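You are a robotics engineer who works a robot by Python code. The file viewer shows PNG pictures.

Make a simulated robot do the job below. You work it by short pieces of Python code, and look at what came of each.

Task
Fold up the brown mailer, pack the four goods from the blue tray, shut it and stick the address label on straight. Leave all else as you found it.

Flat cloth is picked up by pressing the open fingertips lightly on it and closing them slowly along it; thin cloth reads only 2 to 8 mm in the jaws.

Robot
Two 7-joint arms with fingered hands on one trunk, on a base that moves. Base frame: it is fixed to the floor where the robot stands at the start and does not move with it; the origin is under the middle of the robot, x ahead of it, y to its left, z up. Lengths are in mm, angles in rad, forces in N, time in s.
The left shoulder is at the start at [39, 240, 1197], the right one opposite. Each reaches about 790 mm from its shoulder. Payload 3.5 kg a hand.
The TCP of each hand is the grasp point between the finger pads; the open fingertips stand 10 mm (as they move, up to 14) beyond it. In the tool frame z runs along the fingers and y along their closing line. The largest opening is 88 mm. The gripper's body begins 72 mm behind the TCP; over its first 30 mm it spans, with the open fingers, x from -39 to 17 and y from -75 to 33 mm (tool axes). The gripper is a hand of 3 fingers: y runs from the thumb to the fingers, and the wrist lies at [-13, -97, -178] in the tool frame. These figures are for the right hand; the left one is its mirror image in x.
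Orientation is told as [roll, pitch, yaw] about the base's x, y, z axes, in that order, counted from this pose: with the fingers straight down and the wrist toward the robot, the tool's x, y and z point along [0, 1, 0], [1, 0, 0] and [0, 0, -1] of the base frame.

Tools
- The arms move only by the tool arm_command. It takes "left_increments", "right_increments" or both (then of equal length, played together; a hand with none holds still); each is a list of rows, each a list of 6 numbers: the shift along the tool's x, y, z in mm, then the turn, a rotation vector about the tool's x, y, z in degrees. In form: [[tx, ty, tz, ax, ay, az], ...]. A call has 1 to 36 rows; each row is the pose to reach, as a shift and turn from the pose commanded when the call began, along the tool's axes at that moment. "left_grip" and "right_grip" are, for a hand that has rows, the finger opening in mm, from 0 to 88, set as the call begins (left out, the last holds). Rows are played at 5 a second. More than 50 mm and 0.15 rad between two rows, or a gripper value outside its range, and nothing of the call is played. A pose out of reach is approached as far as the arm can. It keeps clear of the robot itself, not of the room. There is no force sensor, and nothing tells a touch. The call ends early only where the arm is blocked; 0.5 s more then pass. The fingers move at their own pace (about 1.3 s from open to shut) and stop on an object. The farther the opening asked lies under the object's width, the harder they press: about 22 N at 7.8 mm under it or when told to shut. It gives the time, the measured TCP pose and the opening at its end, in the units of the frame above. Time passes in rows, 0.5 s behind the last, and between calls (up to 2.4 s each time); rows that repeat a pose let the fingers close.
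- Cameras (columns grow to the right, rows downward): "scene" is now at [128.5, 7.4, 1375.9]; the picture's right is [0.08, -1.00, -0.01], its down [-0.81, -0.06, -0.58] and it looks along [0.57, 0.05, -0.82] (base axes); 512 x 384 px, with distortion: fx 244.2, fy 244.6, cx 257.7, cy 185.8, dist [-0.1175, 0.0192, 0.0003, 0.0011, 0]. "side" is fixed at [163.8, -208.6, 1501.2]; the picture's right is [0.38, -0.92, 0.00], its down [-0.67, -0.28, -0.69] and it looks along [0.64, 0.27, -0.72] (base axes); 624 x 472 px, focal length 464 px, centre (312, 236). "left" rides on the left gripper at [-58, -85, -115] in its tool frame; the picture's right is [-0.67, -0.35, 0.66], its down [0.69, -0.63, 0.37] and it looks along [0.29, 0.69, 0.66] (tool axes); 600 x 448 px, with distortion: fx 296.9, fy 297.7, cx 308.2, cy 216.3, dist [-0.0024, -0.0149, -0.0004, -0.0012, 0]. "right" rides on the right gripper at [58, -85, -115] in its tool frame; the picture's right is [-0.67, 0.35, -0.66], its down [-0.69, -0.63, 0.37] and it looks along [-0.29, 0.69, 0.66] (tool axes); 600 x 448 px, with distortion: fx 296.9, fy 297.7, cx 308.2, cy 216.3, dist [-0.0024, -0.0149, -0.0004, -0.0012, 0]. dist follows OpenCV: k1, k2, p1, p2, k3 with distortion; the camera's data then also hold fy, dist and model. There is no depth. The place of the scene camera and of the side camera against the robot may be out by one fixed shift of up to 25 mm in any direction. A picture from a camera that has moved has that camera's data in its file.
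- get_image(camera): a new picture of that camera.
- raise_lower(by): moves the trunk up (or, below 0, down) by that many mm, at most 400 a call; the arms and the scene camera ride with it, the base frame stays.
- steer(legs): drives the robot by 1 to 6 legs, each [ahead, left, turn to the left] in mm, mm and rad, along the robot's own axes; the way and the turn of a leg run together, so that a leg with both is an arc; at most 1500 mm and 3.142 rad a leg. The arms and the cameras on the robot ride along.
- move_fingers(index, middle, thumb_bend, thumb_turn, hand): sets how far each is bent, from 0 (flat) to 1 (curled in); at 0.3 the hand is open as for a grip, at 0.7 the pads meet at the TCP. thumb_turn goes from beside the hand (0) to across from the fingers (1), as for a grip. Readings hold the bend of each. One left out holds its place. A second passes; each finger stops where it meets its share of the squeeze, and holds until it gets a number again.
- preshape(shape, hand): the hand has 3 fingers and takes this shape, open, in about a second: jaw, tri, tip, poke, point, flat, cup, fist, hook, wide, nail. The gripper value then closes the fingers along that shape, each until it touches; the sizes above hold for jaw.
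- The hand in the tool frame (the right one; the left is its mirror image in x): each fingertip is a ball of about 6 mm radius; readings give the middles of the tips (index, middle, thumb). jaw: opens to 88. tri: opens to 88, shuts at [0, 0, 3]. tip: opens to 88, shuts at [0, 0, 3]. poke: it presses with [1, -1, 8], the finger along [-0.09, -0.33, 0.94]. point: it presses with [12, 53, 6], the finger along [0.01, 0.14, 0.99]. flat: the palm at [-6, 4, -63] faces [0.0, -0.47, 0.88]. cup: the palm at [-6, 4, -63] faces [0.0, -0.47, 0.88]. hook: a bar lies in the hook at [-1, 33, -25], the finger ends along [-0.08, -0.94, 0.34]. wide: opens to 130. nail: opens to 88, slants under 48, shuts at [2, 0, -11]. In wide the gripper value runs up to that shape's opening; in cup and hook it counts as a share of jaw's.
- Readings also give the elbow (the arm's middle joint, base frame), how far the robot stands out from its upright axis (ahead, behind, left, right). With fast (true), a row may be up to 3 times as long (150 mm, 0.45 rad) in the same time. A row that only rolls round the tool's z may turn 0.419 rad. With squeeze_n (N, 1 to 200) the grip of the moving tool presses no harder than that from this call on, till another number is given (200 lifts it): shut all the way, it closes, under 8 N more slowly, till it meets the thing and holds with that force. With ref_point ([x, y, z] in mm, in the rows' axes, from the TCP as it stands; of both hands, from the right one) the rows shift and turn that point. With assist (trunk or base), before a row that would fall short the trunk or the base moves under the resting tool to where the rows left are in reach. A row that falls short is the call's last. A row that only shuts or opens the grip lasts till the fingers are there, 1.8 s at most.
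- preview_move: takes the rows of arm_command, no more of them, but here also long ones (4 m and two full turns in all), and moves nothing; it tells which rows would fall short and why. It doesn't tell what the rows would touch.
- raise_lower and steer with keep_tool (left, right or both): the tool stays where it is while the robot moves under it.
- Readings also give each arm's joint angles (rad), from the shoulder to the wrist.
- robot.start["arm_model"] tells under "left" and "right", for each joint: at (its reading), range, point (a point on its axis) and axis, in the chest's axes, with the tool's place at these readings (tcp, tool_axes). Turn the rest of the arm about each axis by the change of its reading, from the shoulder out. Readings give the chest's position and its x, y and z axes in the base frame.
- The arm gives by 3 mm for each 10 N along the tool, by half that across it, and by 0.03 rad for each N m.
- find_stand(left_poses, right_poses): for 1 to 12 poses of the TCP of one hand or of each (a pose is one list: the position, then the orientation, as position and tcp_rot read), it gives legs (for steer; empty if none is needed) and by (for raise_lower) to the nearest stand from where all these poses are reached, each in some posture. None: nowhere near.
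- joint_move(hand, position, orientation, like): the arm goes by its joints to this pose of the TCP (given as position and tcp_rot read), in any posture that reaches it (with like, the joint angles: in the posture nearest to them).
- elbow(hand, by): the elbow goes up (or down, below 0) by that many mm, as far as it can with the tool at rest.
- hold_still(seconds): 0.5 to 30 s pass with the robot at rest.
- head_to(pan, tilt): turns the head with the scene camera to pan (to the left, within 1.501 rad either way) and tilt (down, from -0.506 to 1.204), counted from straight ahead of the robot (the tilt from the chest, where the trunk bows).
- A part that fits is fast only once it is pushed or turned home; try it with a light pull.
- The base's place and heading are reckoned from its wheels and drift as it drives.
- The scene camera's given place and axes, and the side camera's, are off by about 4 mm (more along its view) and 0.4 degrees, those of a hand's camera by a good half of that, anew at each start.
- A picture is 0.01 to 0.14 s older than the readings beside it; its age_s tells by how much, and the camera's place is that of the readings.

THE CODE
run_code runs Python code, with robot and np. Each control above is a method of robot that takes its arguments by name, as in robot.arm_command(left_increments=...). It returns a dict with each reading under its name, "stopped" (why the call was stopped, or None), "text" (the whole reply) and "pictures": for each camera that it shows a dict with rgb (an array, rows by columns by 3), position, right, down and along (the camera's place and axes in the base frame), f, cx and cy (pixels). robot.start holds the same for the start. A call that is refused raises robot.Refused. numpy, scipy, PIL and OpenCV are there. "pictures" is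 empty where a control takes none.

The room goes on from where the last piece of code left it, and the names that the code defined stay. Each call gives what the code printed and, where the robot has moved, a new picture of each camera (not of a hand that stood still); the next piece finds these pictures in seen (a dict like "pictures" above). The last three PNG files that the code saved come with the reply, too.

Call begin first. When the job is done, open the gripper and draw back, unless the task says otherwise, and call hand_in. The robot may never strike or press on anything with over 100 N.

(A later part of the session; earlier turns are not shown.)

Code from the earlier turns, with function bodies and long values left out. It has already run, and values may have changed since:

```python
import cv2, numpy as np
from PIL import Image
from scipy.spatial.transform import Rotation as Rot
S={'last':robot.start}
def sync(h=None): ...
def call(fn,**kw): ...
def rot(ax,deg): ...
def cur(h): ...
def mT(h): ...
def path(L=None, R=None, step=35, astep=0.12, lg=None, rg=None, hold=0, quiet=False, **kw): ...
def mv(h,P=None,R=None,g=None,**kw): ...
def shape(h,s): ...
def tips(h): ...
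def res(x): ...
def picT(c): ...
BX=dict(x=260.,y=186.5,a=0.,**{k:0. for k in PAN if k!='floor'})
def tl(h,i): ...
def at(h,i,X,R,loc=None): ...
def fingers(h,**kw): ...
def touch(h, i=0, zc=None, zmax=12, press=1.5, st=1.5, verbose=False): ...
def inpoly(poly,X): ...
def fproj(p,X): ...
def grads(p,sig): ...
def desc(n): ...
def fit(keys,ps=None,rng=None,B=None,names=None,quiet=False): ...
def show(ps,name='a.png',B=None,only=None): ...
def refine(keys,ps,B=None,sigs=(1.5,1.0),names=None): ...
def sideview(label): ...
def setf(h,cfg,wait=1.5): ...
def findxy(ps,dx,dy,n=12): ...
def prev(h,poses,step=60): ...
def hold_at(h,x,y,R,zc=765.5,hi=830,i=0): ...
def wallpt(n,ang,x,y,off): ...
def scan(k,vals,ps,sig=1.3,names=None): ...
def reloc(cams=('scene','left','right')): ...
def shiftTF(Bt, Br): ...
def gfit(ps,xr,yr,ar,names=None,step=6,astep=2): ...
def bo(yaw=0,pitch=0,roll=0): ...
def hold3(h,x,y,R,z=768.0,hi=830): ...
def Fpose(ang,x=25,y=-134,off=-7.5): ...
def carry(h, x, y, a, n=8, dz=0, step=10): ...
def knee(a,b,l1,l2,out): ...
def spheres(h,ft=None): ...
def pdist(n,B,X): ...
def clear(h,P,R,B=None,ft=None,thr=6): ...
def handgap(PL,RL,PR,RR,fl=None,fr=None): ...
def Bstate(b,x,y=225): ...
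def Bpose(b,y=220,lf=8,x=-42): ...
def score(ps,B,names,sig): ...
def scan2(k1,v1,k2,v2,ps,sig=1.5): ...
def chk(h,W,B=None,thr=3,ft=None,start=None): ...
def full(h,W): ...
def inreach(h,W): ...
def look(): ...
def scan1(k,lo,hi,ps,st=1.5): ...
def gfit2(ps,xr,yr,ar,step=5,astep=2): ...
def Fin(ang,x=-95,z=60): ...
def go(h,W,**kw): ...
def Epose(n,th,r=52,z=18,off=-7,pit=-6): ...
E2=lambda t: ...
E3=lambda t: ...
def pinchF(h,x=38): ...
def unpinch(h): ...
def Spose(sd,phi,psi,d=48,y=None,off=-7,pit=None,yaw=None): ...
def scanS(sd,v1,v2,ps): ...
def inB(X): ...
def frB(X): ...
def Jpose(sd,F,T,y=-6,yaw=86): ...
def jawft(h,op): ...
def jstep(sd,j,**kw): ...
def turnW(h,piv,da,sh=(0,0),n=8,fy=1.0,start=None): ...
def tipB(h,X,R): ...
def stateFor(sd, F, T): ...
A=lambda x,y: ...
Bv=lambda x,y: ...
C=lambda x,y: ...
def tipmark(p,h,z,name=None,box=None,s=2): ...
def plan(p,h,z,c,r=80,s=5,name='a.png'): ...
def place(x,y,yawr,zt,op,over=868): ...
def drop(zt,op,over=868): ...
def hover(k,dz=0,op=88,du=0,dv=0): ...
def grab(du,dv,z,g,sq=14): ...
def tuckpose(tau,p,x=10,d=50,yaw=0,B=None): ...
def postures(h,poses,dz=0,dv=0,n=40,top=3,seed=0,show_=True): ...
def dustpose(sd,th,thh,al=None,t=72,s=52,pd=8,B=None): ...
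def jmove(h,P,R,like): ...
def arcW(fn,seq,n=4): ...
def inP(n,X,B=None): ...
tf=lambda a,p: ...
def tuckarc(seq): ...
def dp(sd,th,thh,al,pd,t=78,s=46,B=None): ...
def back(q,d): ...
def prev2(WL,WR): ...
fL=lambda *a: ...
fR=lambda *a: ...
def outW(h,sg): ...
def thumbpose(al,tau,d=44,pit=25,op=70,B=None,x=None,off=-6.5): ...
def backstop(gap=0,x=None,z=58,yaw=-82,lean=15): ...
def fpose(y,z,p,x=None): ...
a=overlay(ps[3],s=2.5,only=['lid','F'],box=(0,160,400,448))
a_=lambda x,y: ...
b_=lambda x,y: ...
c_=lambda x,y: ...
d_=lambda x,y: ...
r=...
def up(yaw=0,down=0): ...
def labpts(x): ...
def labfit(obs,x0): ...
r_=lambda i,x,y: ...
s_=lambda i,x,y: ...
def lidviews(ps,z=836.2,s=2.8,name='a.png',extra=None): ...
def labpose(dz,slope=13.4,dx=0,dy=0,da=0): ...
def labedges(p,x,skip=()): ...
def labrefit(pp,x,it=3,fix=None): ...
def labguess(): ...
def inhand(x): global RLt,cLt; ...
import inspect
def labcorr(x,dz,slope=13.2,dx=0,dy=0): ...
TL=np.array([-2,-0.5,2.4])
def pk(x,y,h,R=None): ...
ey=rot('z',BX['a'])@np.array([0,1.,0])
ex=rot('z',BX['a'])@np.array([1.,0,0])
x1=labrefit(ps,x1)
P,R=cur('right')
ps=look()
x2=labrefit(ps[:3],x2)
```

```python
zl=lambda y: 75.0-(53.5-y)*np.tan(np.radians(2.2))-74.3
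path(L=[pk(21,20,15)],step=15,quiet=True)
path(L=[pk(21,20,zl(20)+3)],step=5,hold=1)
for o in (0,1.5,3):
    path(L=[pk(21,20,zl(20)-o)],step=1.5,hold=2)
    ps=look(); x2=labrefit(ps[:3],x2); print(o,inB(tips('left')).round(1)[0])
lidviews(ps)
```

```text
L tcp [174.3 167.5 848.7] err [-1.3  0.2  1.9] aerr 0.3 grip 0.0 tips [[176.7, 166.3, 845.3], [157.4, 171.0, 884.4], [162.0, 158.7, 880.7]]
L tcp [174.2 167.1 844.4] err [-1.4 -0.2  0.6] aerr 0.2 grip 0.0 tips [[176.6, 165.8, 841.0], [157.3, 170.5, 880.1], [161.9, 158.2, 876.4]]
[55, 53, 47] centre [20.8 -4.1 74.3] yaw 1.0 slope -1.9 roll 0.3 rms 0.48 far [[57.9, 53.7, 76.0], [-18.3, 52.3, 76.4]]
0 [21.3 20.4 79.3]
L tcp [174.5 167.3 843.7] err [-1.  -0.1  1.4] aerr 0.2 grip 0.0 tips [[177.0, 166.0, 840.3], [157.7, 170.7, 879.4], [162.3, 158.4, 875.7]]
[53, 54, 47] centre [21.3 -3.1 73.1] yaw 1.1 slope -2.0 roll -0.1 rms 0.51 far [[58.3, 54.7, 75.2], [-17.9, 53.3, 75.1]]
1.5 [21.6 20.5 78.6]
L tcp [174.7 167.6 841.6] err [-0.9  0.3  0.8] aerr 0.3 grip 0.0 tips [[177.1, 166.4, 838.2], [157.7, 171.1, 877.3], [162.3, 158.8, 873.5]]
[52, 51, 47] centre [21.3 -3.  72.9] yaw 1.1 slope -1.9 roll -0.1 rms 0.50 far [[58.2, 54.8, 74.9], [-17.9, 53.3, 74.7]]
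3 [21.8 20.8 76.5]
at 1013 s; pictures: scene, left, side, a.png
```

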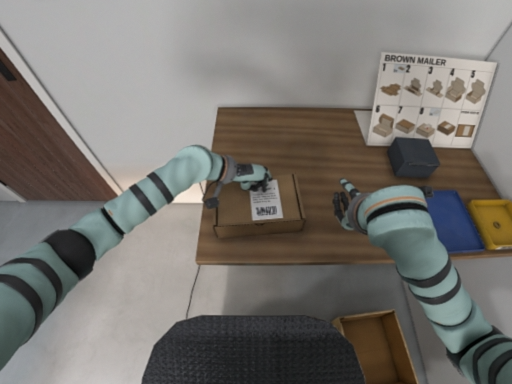

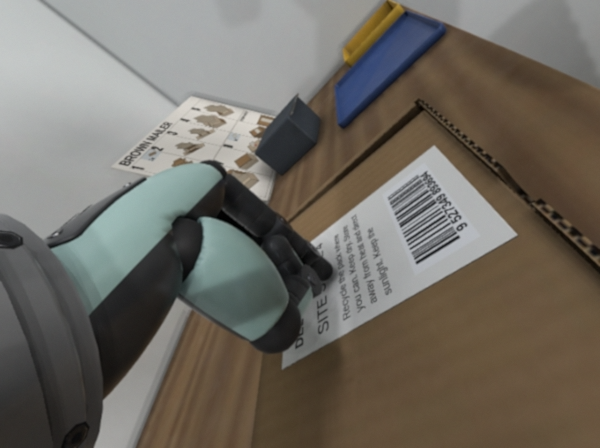

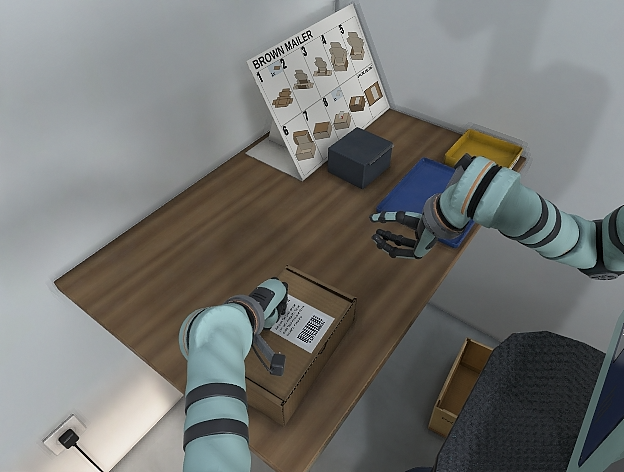

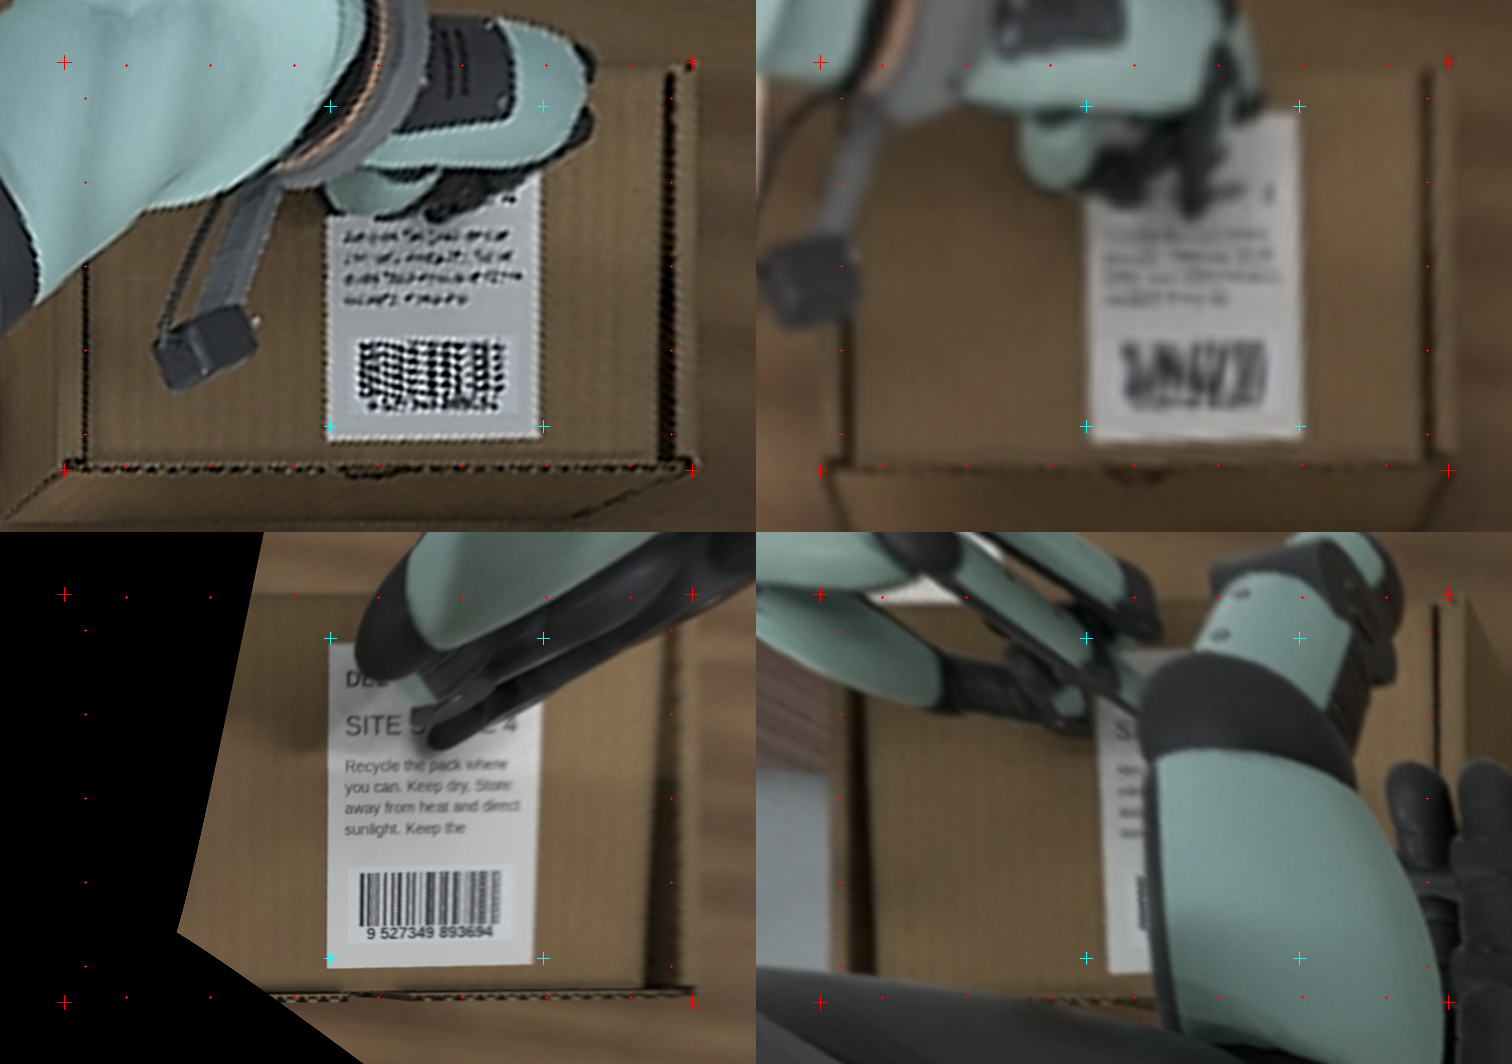

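```python
def tipgap(x):
    # distance of the nominal tip centre from the label's plane, by the left camera alone
    p=picT('left'); import io,contextlib
    with contextlib.redirect_stdout(io.StringIO()): y=labrefit([p],x)
    P,R=mT('left'); n=Rot.from_euler('ZXY',y[3:6],degrees=True).as_matrix()[:,2]
    return round(float((P+R@TL-y[:3])@n),2),p
import time
res=[]
def flow(a,b):
    g=lambda p:cv2.cvtColor(p['rgb'],cv2.COLOR_RGB2GRAY).astype(np.float32)[160:270,385:480]
    return np.round(cv2.phaseCorrelate(g(a),g(b),cv2.createHanningWindow((95,110),cv2.CV_32F))[0],2)
d,p0=tipgap(x2); print(3,d)
for o in (4.5,3,1.5,0,-1.5,-3):
    path(L=[pk(21,20,zl(20)-o)],step=1.5,hold=2,quiet=True)
    d,p=tipgap(x2); print(o,d,flow(p0,p),(mT('left')[0]-cur('left')[0]).round(1),S['last']['left_bend'])
```

```text
3 11.63
4.5 9.81 [-0.4  0.1] [-0.9  0.3  2.2] [0.71, 0.93, 1.0, 1.0]
3 3.9 [-0.7 -0.2] [-1.3 -1.6  1.2] [0.71, 0.93, 1.0, 1.0]
1.5 11.05 [0.1 0.8] [-1.2 -1.5  0.2] [0.71, 0.93, 1.0, 1.0]
0 6.82 [2.1 3. ] [-0.9 -2.1  1.3] [0.71, 0.93, 1.0, 1.0]
-1.5 13.23 [4.1 4.7] [-1.5 -1.  -0.2] [0.71, 0.93, 1.0, 1.0]
-3 9.07 [6.1 6.7] [-1.8 -0.7  1.4] [0.71, 0.93, 1.0, 1.0]
at 1018 s; pictures: scene, left, side
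```

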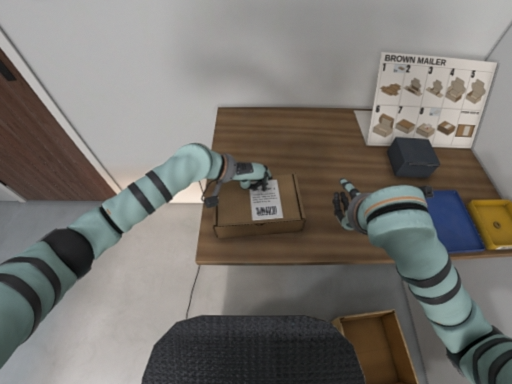

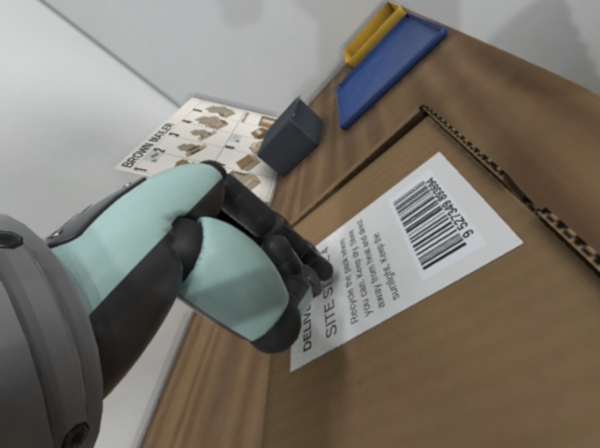

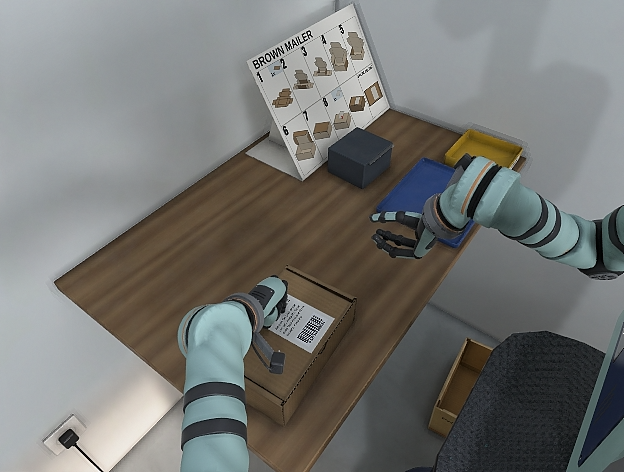

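```python
cx,cy=21.2,-3.8
spots=[]
for j,dy in enumerate((50,25,0,-25,-50)):
    xs=(-30,0,30) if j%2==0 else (30,0,-30)
    spots+=[(cx+dx,cy+dy) for dx in xs]
path(L=[pk(21,20,zl(20)+8)],step=5,quiet=True)
for k,(x,y) in enumerate(spots[:9]):
    z=zl(y)
    ok=path(L=[pk(x,y,z+8),pk(x,y,z+8),pk(x,y,z+3),pk(x,y,z),pk(x,y,z-2.5),pk(x,y,z-4.5),pk(x,y,z-4.5),pk(x,y,z-4.5),pk(x,y,z-4.5),pk(x,y,z-4.5),pk(x,y,z-1),pk(x,y,z+8)],step=15,quiet=True)
    if not ok: break
ps=look(); x2=labrefit(ps[:3],x2); lidviews(ps)
```

```text
[28, 50, 56] centre [21.  -4.6 73.5] yaw 1.1 slope -2.0 roll 0.4 rms 0.54 far [[58.0, 53.3, 75.2], [-18.2, 51.8, 75.7]]
at 1046 s; pictures: scene, left, side, a.png
```

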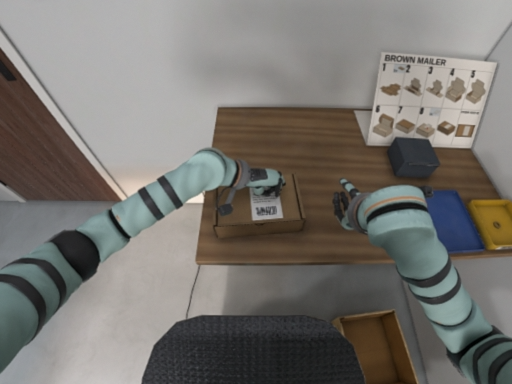

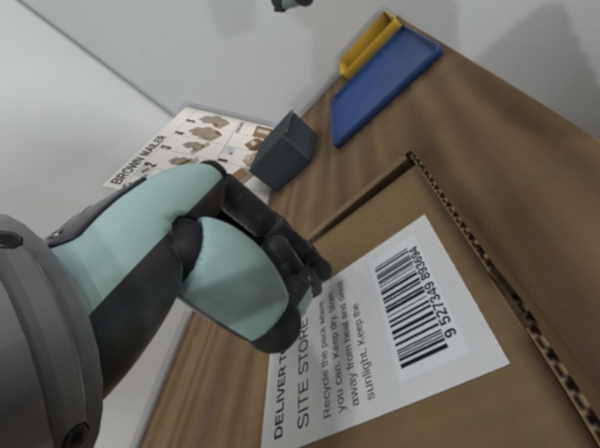

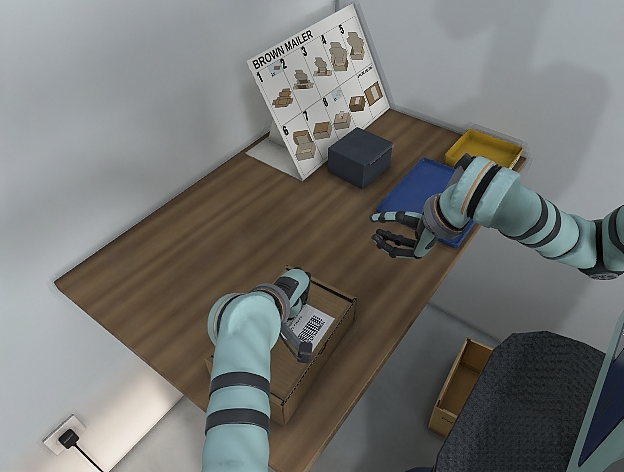

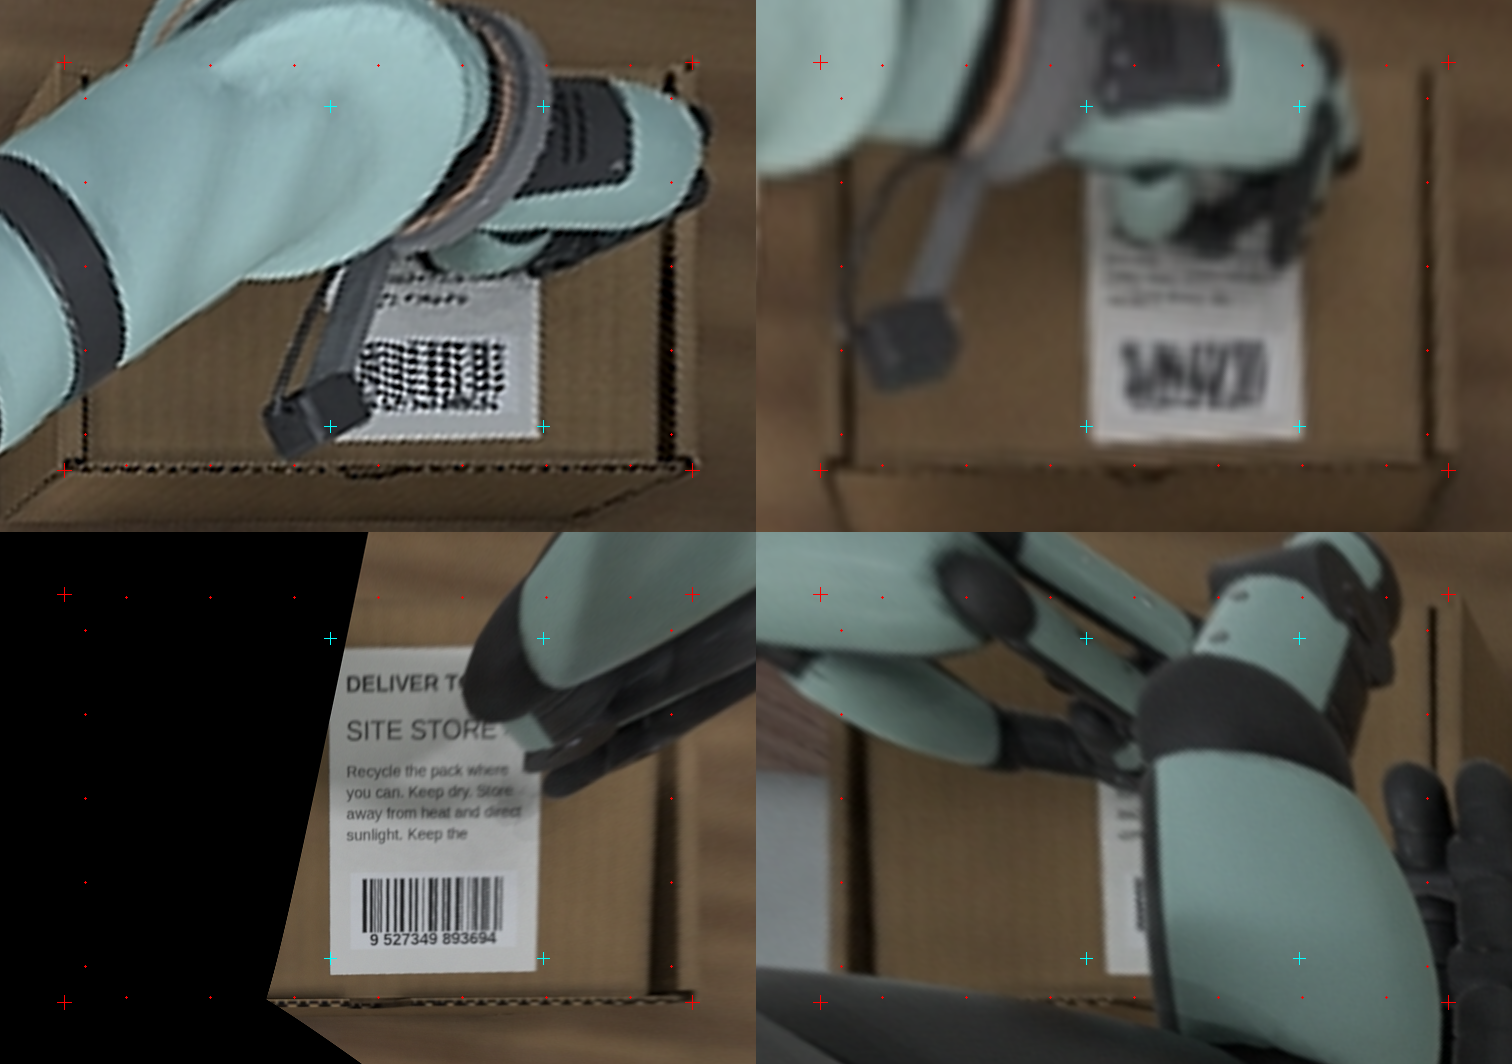

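```python
for k,(x,y) in enumerate(spots[9:]):
    z=zl(y)
    ok=path(L=[pk(x,y,z+9),pk(x,y,z+9),pk(x,y,z+3),pk(x,y,z),pk(x,y,z-2.5),pk(x,y,z-4.2),pk(x,y,z-4.2),pk(x,y,z-4.2),pk(x,y,z-4.2),pk(x,y,z-4.2),pk(x,y,z-1),pk(x,y,z+9)],step=15,quiet=True)
    if not ok: break
path(L=[pk(x,y,30),pk(-20,90,60)],step=25,hold=1)
ps=look(); x2=labrefit(ps[:3],x2); lidviews(ps)
```

```text
L tcp [129.8 233.6 904.8] err [ 0.9 -0.1  0.4] aerr 0.3 grip 0.0 tips [[132.5, 231.9, 902.1], [112.9, 237.0, 940.5], [116.9, 225.5, 937.0]]
[72, 72, 57] centre [20.8 -4.2 73.8] yaw 1.1 slope -2.2 roll 0.2 rms 0.40 far [[57.8, 53.7, 75.8], [-18.4, 52.2, 76.1]]
at 1067 s; pictures: scene, left, side, a.png
```

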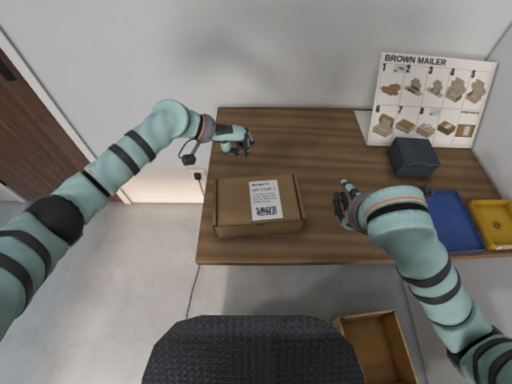

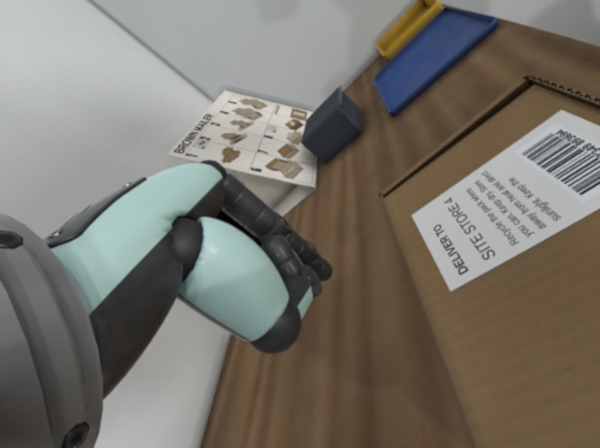

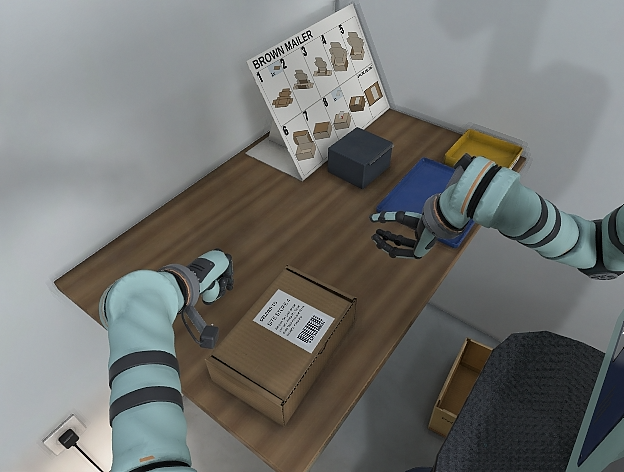

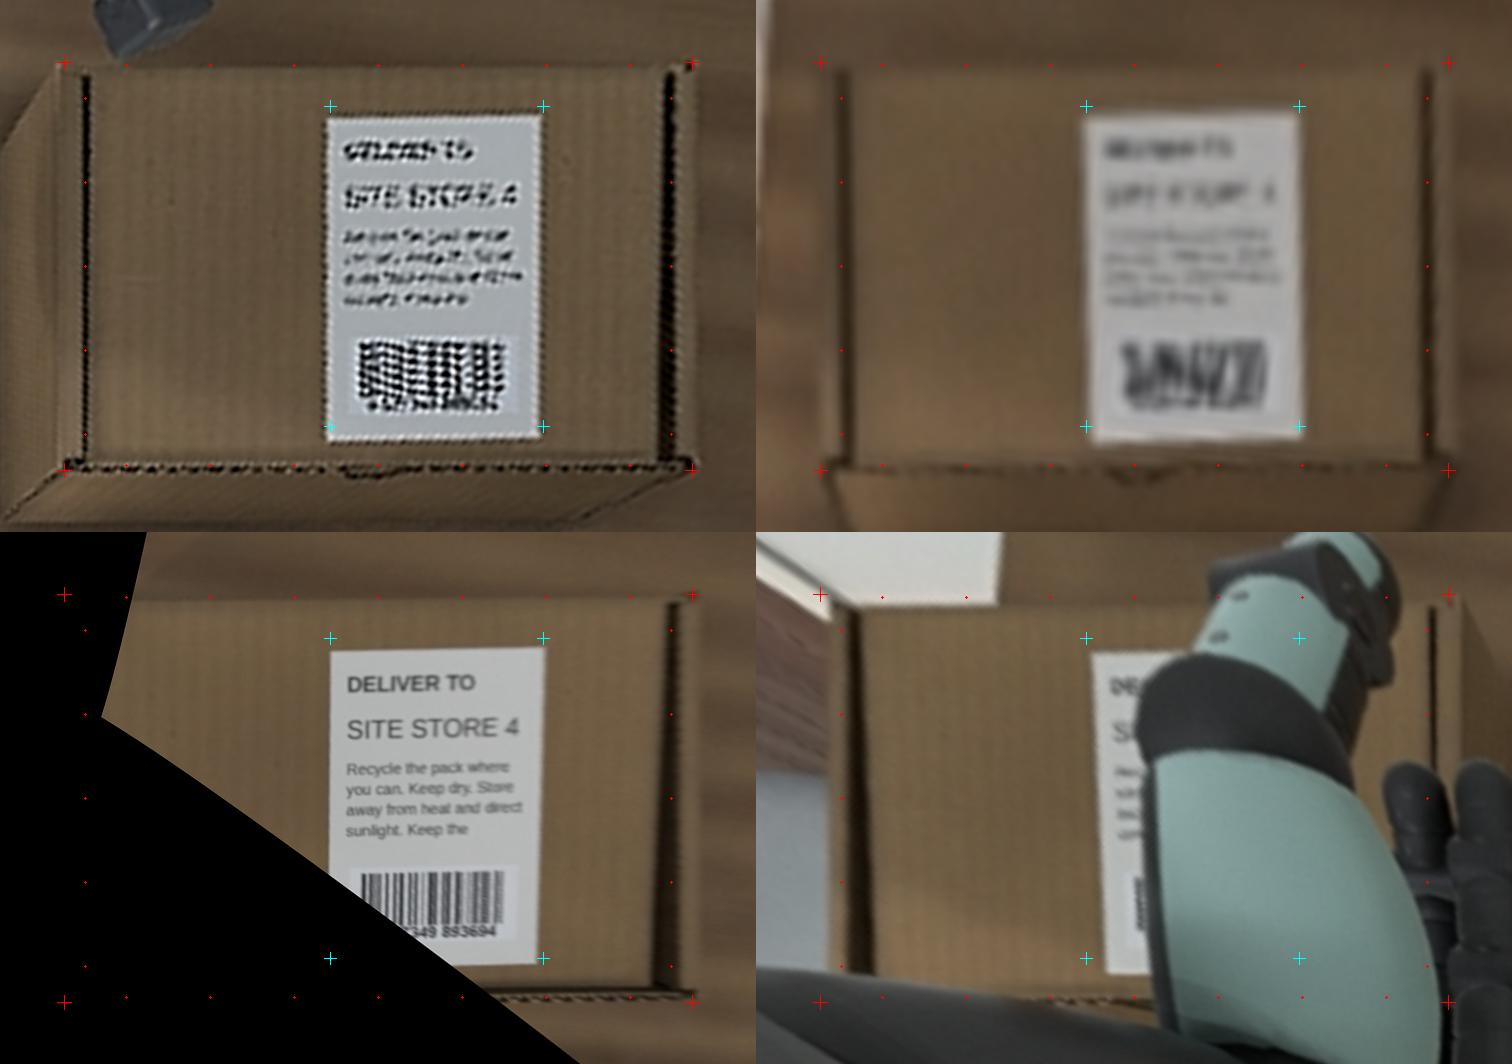

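```python
ref=ps
x,y=21,35; z=zl(y)
path(L=[pk(x,y,25),pk(x,y,z+4)],step=20,quiet=True,hold=1)
path(L=[pk(x,y,z-2.8),pk(x,y,z-2.8)],step=1.5,quiet=True,hold=1)
path(L=[pk(x+3,y+9,z-2.5)],step=1.5,hold=2)
path(L=[pk(x+3,y+9,z+8)],step=3,quiet=True)
path(L=[pk(x,y,30),pk(-20,90,60)],step=25,hold=1)
ps=look(); x3=labrefit(ps[:3],x2); lidviews([ref[0],ps[0],ref[2],ps[2]])
```

```text
L tcp [175.4 190.4 842.6] err [-1.2 -1.1  0.7] aerr 0.2 grip 0.0 tips [[177.6, 188.8, 839.4], [158.5, 193.8, 878.3], [162.5, 182.3, 874.8]]
L tcp [126.8 234.5 903.2] err [-2.1  0.8 -1.2] aerr 0.4 grip 0.0 tips [[129.0, 232.9, 900.0], [110.0, 238.0, 938.9], [113.9, 226.5, 935.5]]
[72, 72, 57] centre [20.9 -4.2 73. ] yaw 1.1 slope -2.1 roll 0.3 rms 0.27 far [[57.9, 53.7, 74.9], [-18.3, 52.2, 75.3]]
at 1075 s; pictures: scene, side, a.png
```

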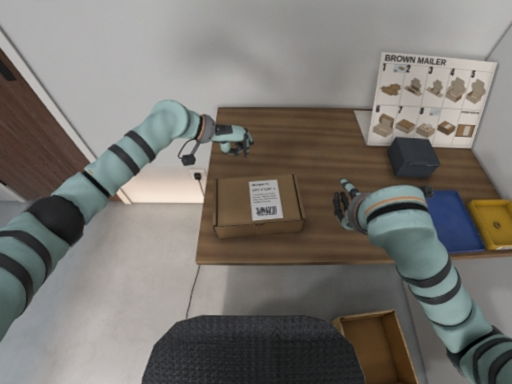

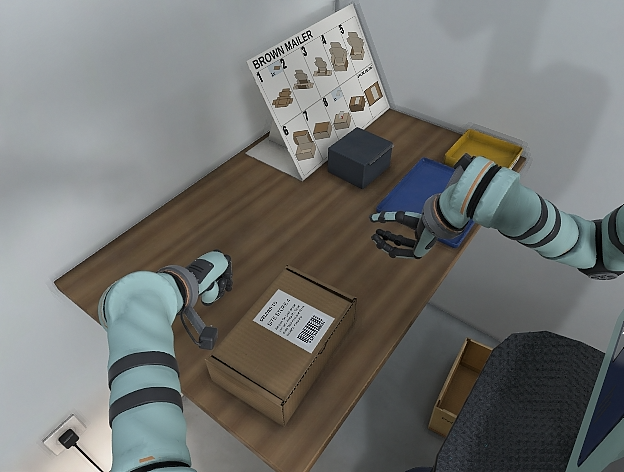

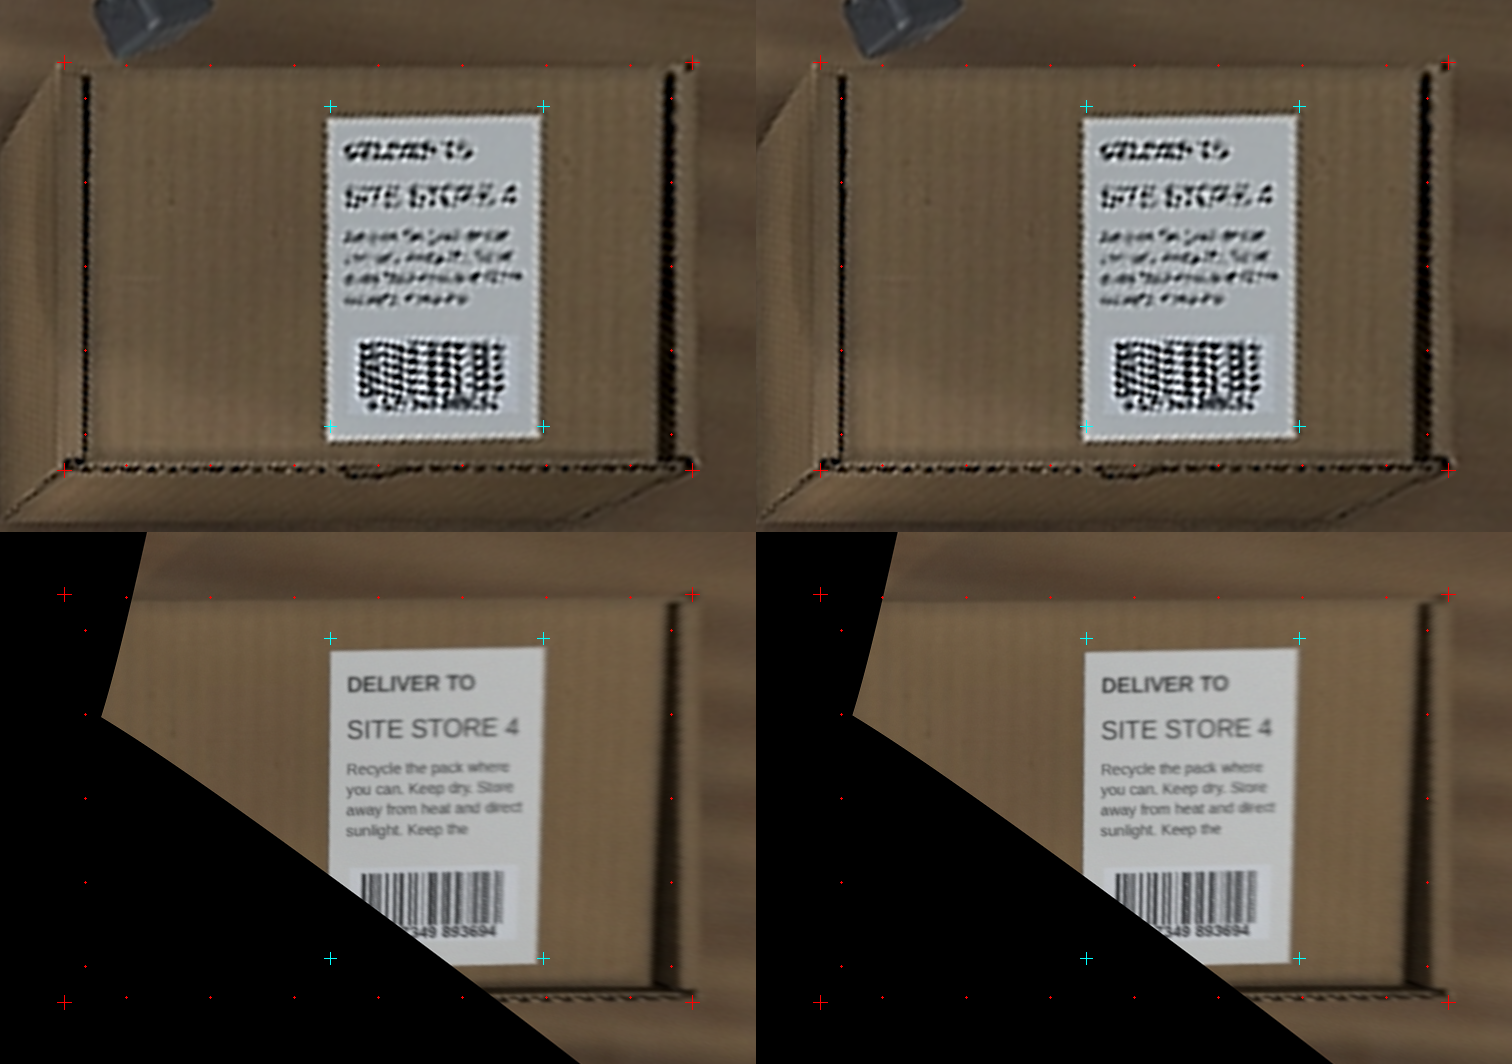

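```python
ref=ps
x,y=21,15; z=zl(y)
path(L=[pk(x,y,25),pk(x,y,z+4)],step=20,quiet=True,hold=1)
path(L=[pk(x,y,z-4.3)],step=1.5,quiet=True,hold=1)
path(L=[pk(x,y+8,zl(y+8)-4.3)],step=1.2,hold=2)
path(L=[pk(x,y+8,z+8)],step=3,quiet=True)
path(L=[pk(x,y,30),pk(-20,90,60)],step=25,hold=1)
ps=look(); x3=labrefit(ps[:3],x2+[0,2,0,0,0,0]); lidviews([ref[0],ps[0],ref[2],ps[2]])
```

```text
L tcp [174.9 169.  841.6] err [-0.4 -1.3  1.9] aerr 0.4 grip 0.0 tips [[175.1, 167.4, 839.3], [157.9, 172.5, 877.2], [161.9, 161.0, 873.8]]
L tcp [128.3 234.6 904.5] err [-0.6  0.9  0.1] aerr 0.3 grip 0.0 tips [[130.2, 233.3, 902.1], [111.4, 238.0, 940.2], [115.4, 226.6, 936.7]]
[72, 72, 57] centre [20.9 -4.2 73. ] yaw 1.2 slope -2.1 roll 0.4 rms 0.36 far [[57.8, 53.7, 74.8], [-18.3, 52.1, 75.3]]
at 1083 s; pictures: scene, side, a.png
```

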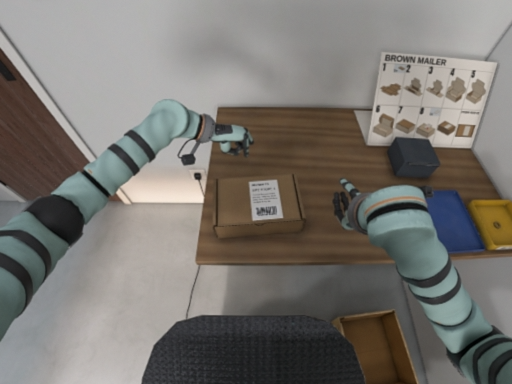

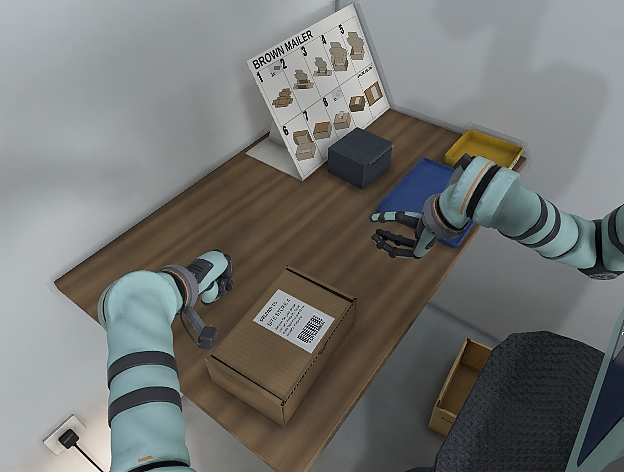

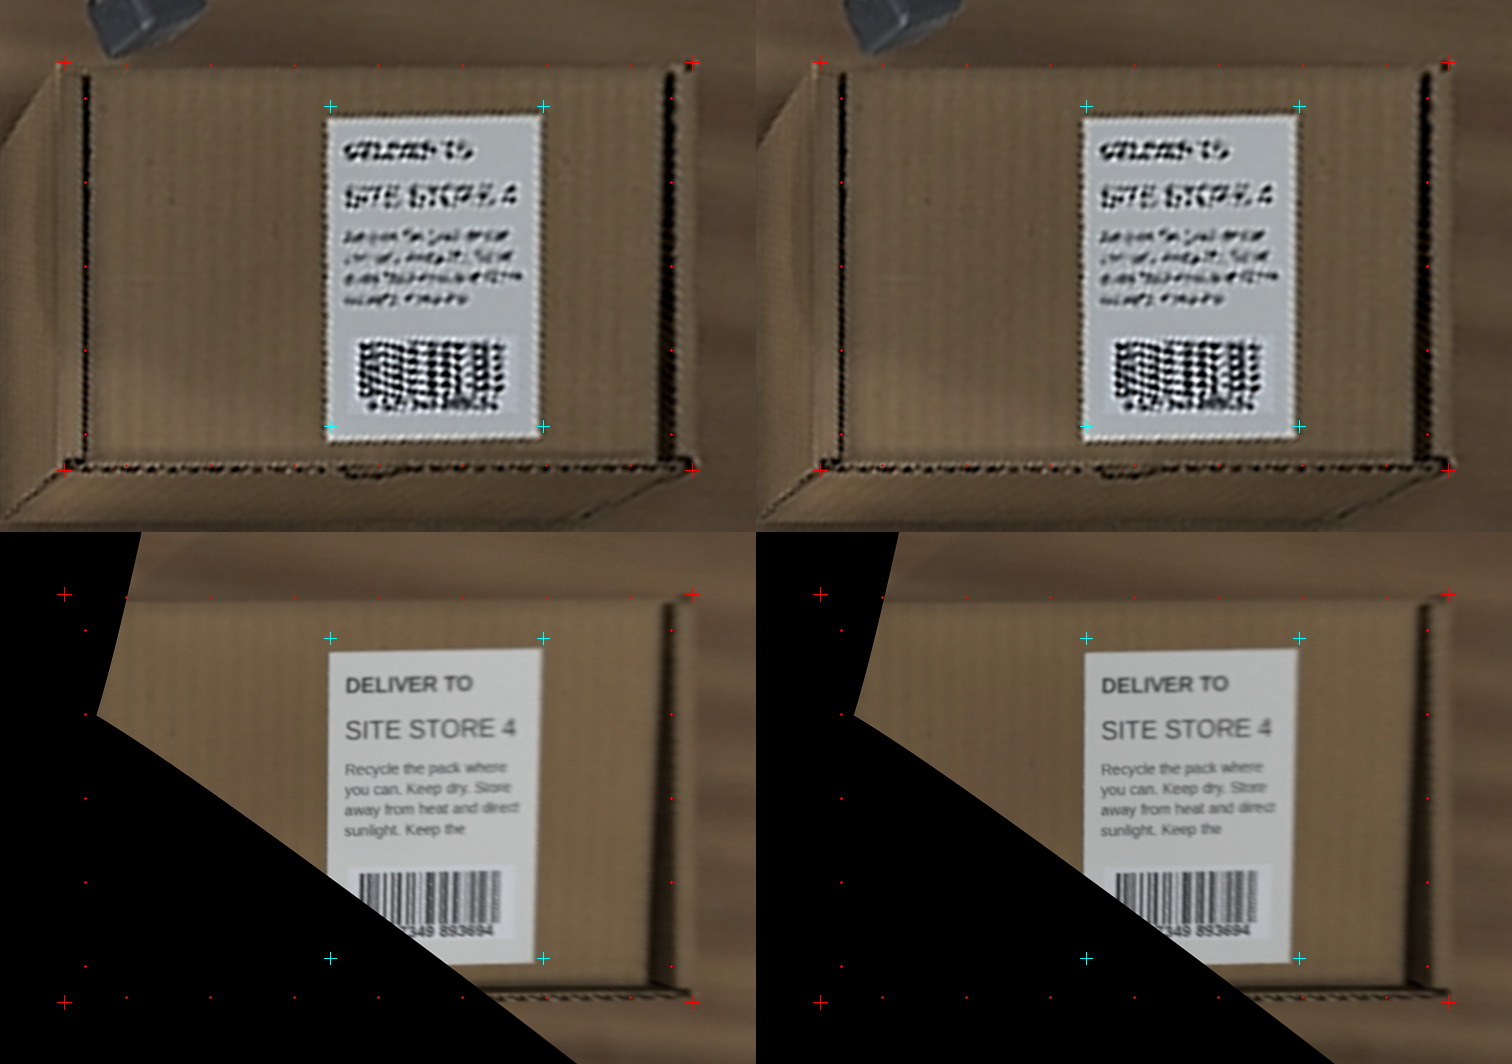

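```python
def boxshift(a,b):
    g=lambda p:cv2.cvtColor(p['rgb'],cv2.COLOR_RGB2GRAY).astype(np.float32)[196:244,240:310]
    return np.round(cv2.phaseCorrelate(g(a),g(b),cv2.createHanningWindow((70,48),cv2.CV_32F))[0],2)
r0=picT('scene')
for dx in (-32,-16,0,16,32):
    xa=20.9+dx+1.0; xb=20.9+dx-1.0; ya=-4.2-51; yb=-4.2+51
    path(L=[pk(xa,ya,20),pk(xa,ya,zl(ya)+4)],step=25,quiet=True,hold=1)
    path(L=[pk(xa,ya,zl(ya)-4)],step=2,quiet=True,hold=1)
    path(L=[pk(xa,ya+15,zl(ya+15)-4),pk(xb,yb,zl(yb)-4)],step=5,quiet=True,hold=1)
    path(L=[pk(xb,yb,20)],step=8,quiet=True)
    s=boxshift(r0,picT('scene')); print(dx,s)
    if np.abs(s).max()>1: break
path(L=[pk(-20,90,60)],step=25,hold=1)
ps=look(); x3=labrefit(ps[:3],x3); lidviews([ref[0],ps[0],ref[2],ps[2]])
```

```text
-32 [ 0.  -0.2]
-16 [ 0.  -0.1]
0 [ 0.1 -0.1]
16 [ 0. -0.]
32 [0.  0.1]
L tcp [127.5 231.9 905.2] err [-1.4 -1.8  0.8] aerr 0.3 grip 0.0 tips [[130.0, 230.3, 904.3], [110.6, 235.4, 940.9], [114.2, 223.6, 937.7]]
[72, 72, 57] centre [20.6 -4.  73.4] yaw 1.1 slope -2.0 roll 0.2 rms 0.23 far [[57.7, 53.8, 75.2], [-18.5, 52.4, 75.5]]
at 1129 s; pictures: scene, side, a.png
```

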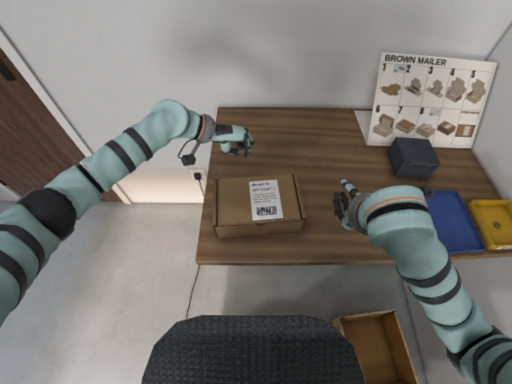

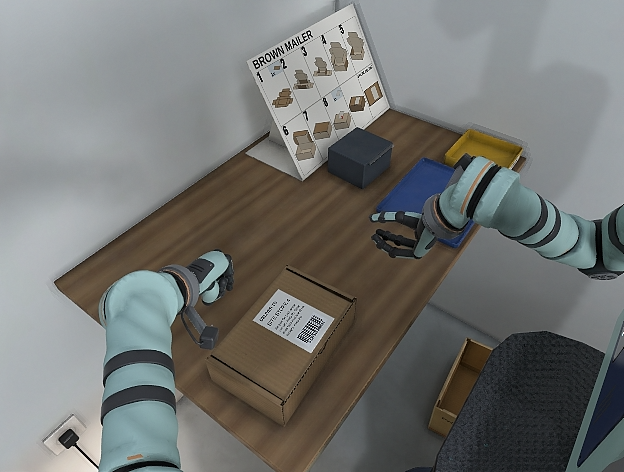

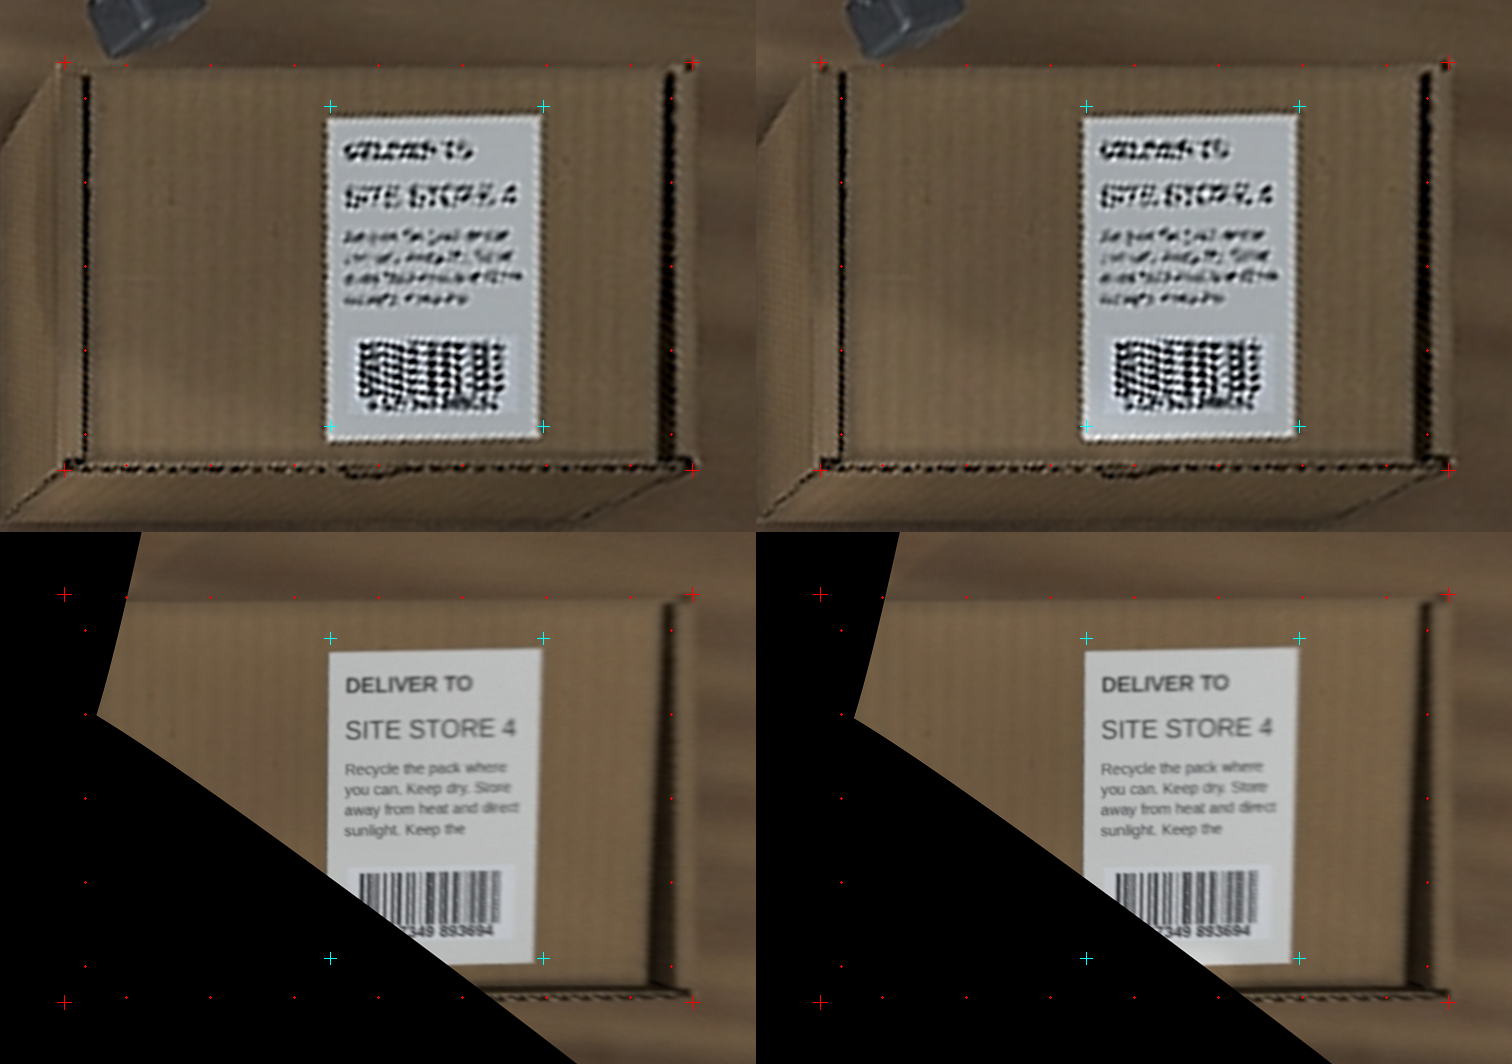

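```python
P,R=cur('left'); go('left',[(P+[-30,-20,70],R),(np.array([-30,130,1010.]),R)],step=30)
shape('left','jaw') if 'hand' not in inspect.signature(shape).parameters else None
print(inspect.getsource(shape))
P,R=cur('right'); go('right',[(P+[60,-10,70],R)],step=30,rg=88,hold=4)
mv('left',None,None,88,hold=3)
r=call('hold_still',seconds=8)
print(r['left_grip_width'],r['right_grip_width'],r['left_shape'],r['right_shape'])
ps=look(); x3=labrefit(ps[:2],x3)
a=ps[0]['rgb']
A=cv2.resize(a[240:440,185:385],None,fx=4,fy=4,interpolation=cv2.INTER_CUBIC); Bc=cv2.resize(a[0:200,230:430],None,fx=4,fy=4,interpolation=cv2.INTER_CUBIC)
Image.fromarray(np.hstack([A,Bc])).save('a.png')
```

```text
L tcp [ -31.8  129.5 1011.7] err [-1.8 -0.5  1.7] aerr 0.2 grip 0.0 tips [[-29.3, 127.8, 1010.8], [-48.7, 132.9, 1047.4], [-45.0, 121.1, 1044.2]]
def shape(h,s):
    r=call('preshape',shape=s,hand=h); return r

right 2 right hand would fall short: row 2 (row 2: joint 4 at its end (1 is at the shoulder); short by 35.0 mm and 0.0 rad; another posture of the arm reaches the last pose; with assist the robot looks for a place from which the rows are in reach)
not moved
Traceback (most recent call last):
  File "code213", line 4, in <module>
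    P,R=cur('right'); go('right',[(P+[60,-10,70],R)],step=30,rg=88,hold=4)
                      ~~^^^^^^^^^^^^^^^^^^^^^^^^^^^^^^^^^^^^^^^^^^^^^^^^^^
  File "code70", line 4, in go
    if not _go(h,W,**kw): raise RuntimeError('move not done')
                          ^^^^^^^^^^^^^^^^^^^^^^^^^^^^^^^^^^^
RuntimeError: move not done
at 1133 s; pictures: scene, left, side
```

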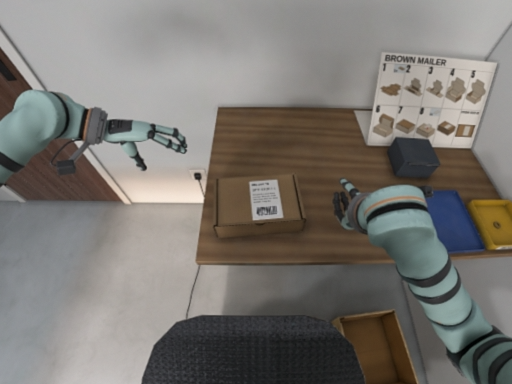

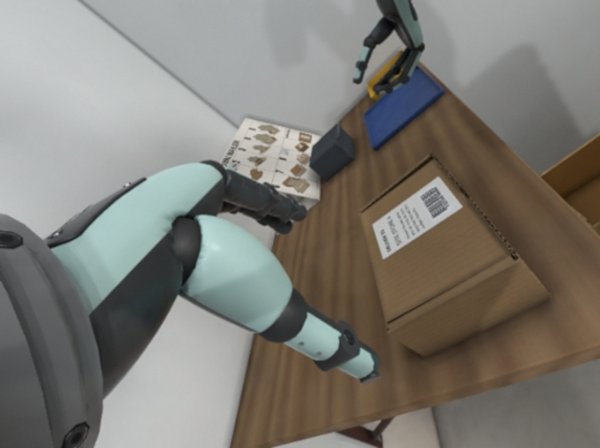

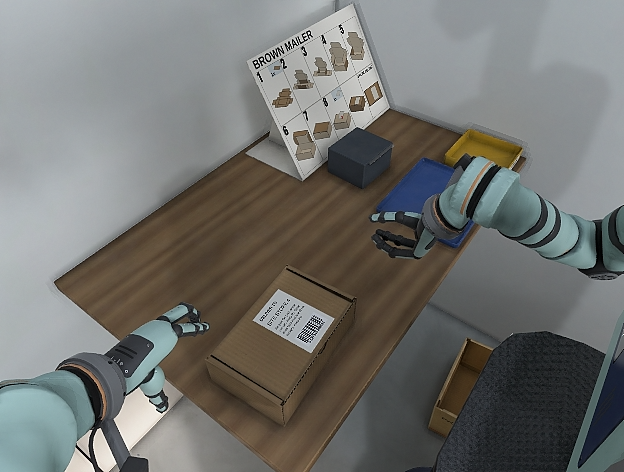

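```python
mv('right',None,None,88,hold=5)
print(S['last']['trunk travel left (down, up)'])
r=call('raise_lower',by=80); print(r['stopped'])
r=call('hold_still',seconds=8)
sync('left'); sync('right')
print(r['left_grip_width'],r['right_grip_width'],mT('left')[0],mT('right')[0])
ps=look(); x3=labrefit(ps[:3],x3)
a=ps[0]['rgb']
A=cv2.resize(a[240:440,185:385],None,fx=4,fy=4,interpolation=cv2.INTER_CUBIC); Bc=cv2.resize(a[0:200,230:430],None,fx=4,fy=4,interpolation=cv2.INTER_CUBIC)
Image.fromarray(np.hstack([A,Bc])).save('a.png')
Image.fromarray(np.hstack([robot.start['pictures']['side']['rgb'],a])).save('b.png')
```

```text
R tcp [334.8  83.6 950.1] err [ 0.6 -1.3 -0. ] aerr 0.2 grip 82.8 tips [[339.1, 69.0, 903.8], [324.5, 69.7, 902.3], [335.9, 101.4, 996.0]]
[-294.0, 161.0]
None
83.0 82.8 [ -31.1  130.3 1091.7] [ 333.4   85.2 1029.6]
[72, 72, 72] centre [20.4 -3.9 72.3] yaw 0.9 slope -1.9 roll -0.3 rms 0.47 far [[57.6, 53.8, 74.4], [-18.6, 52.6, 74.0]]
at 1149 s; pictures: scene, right, left, side, a.png, b.png
```

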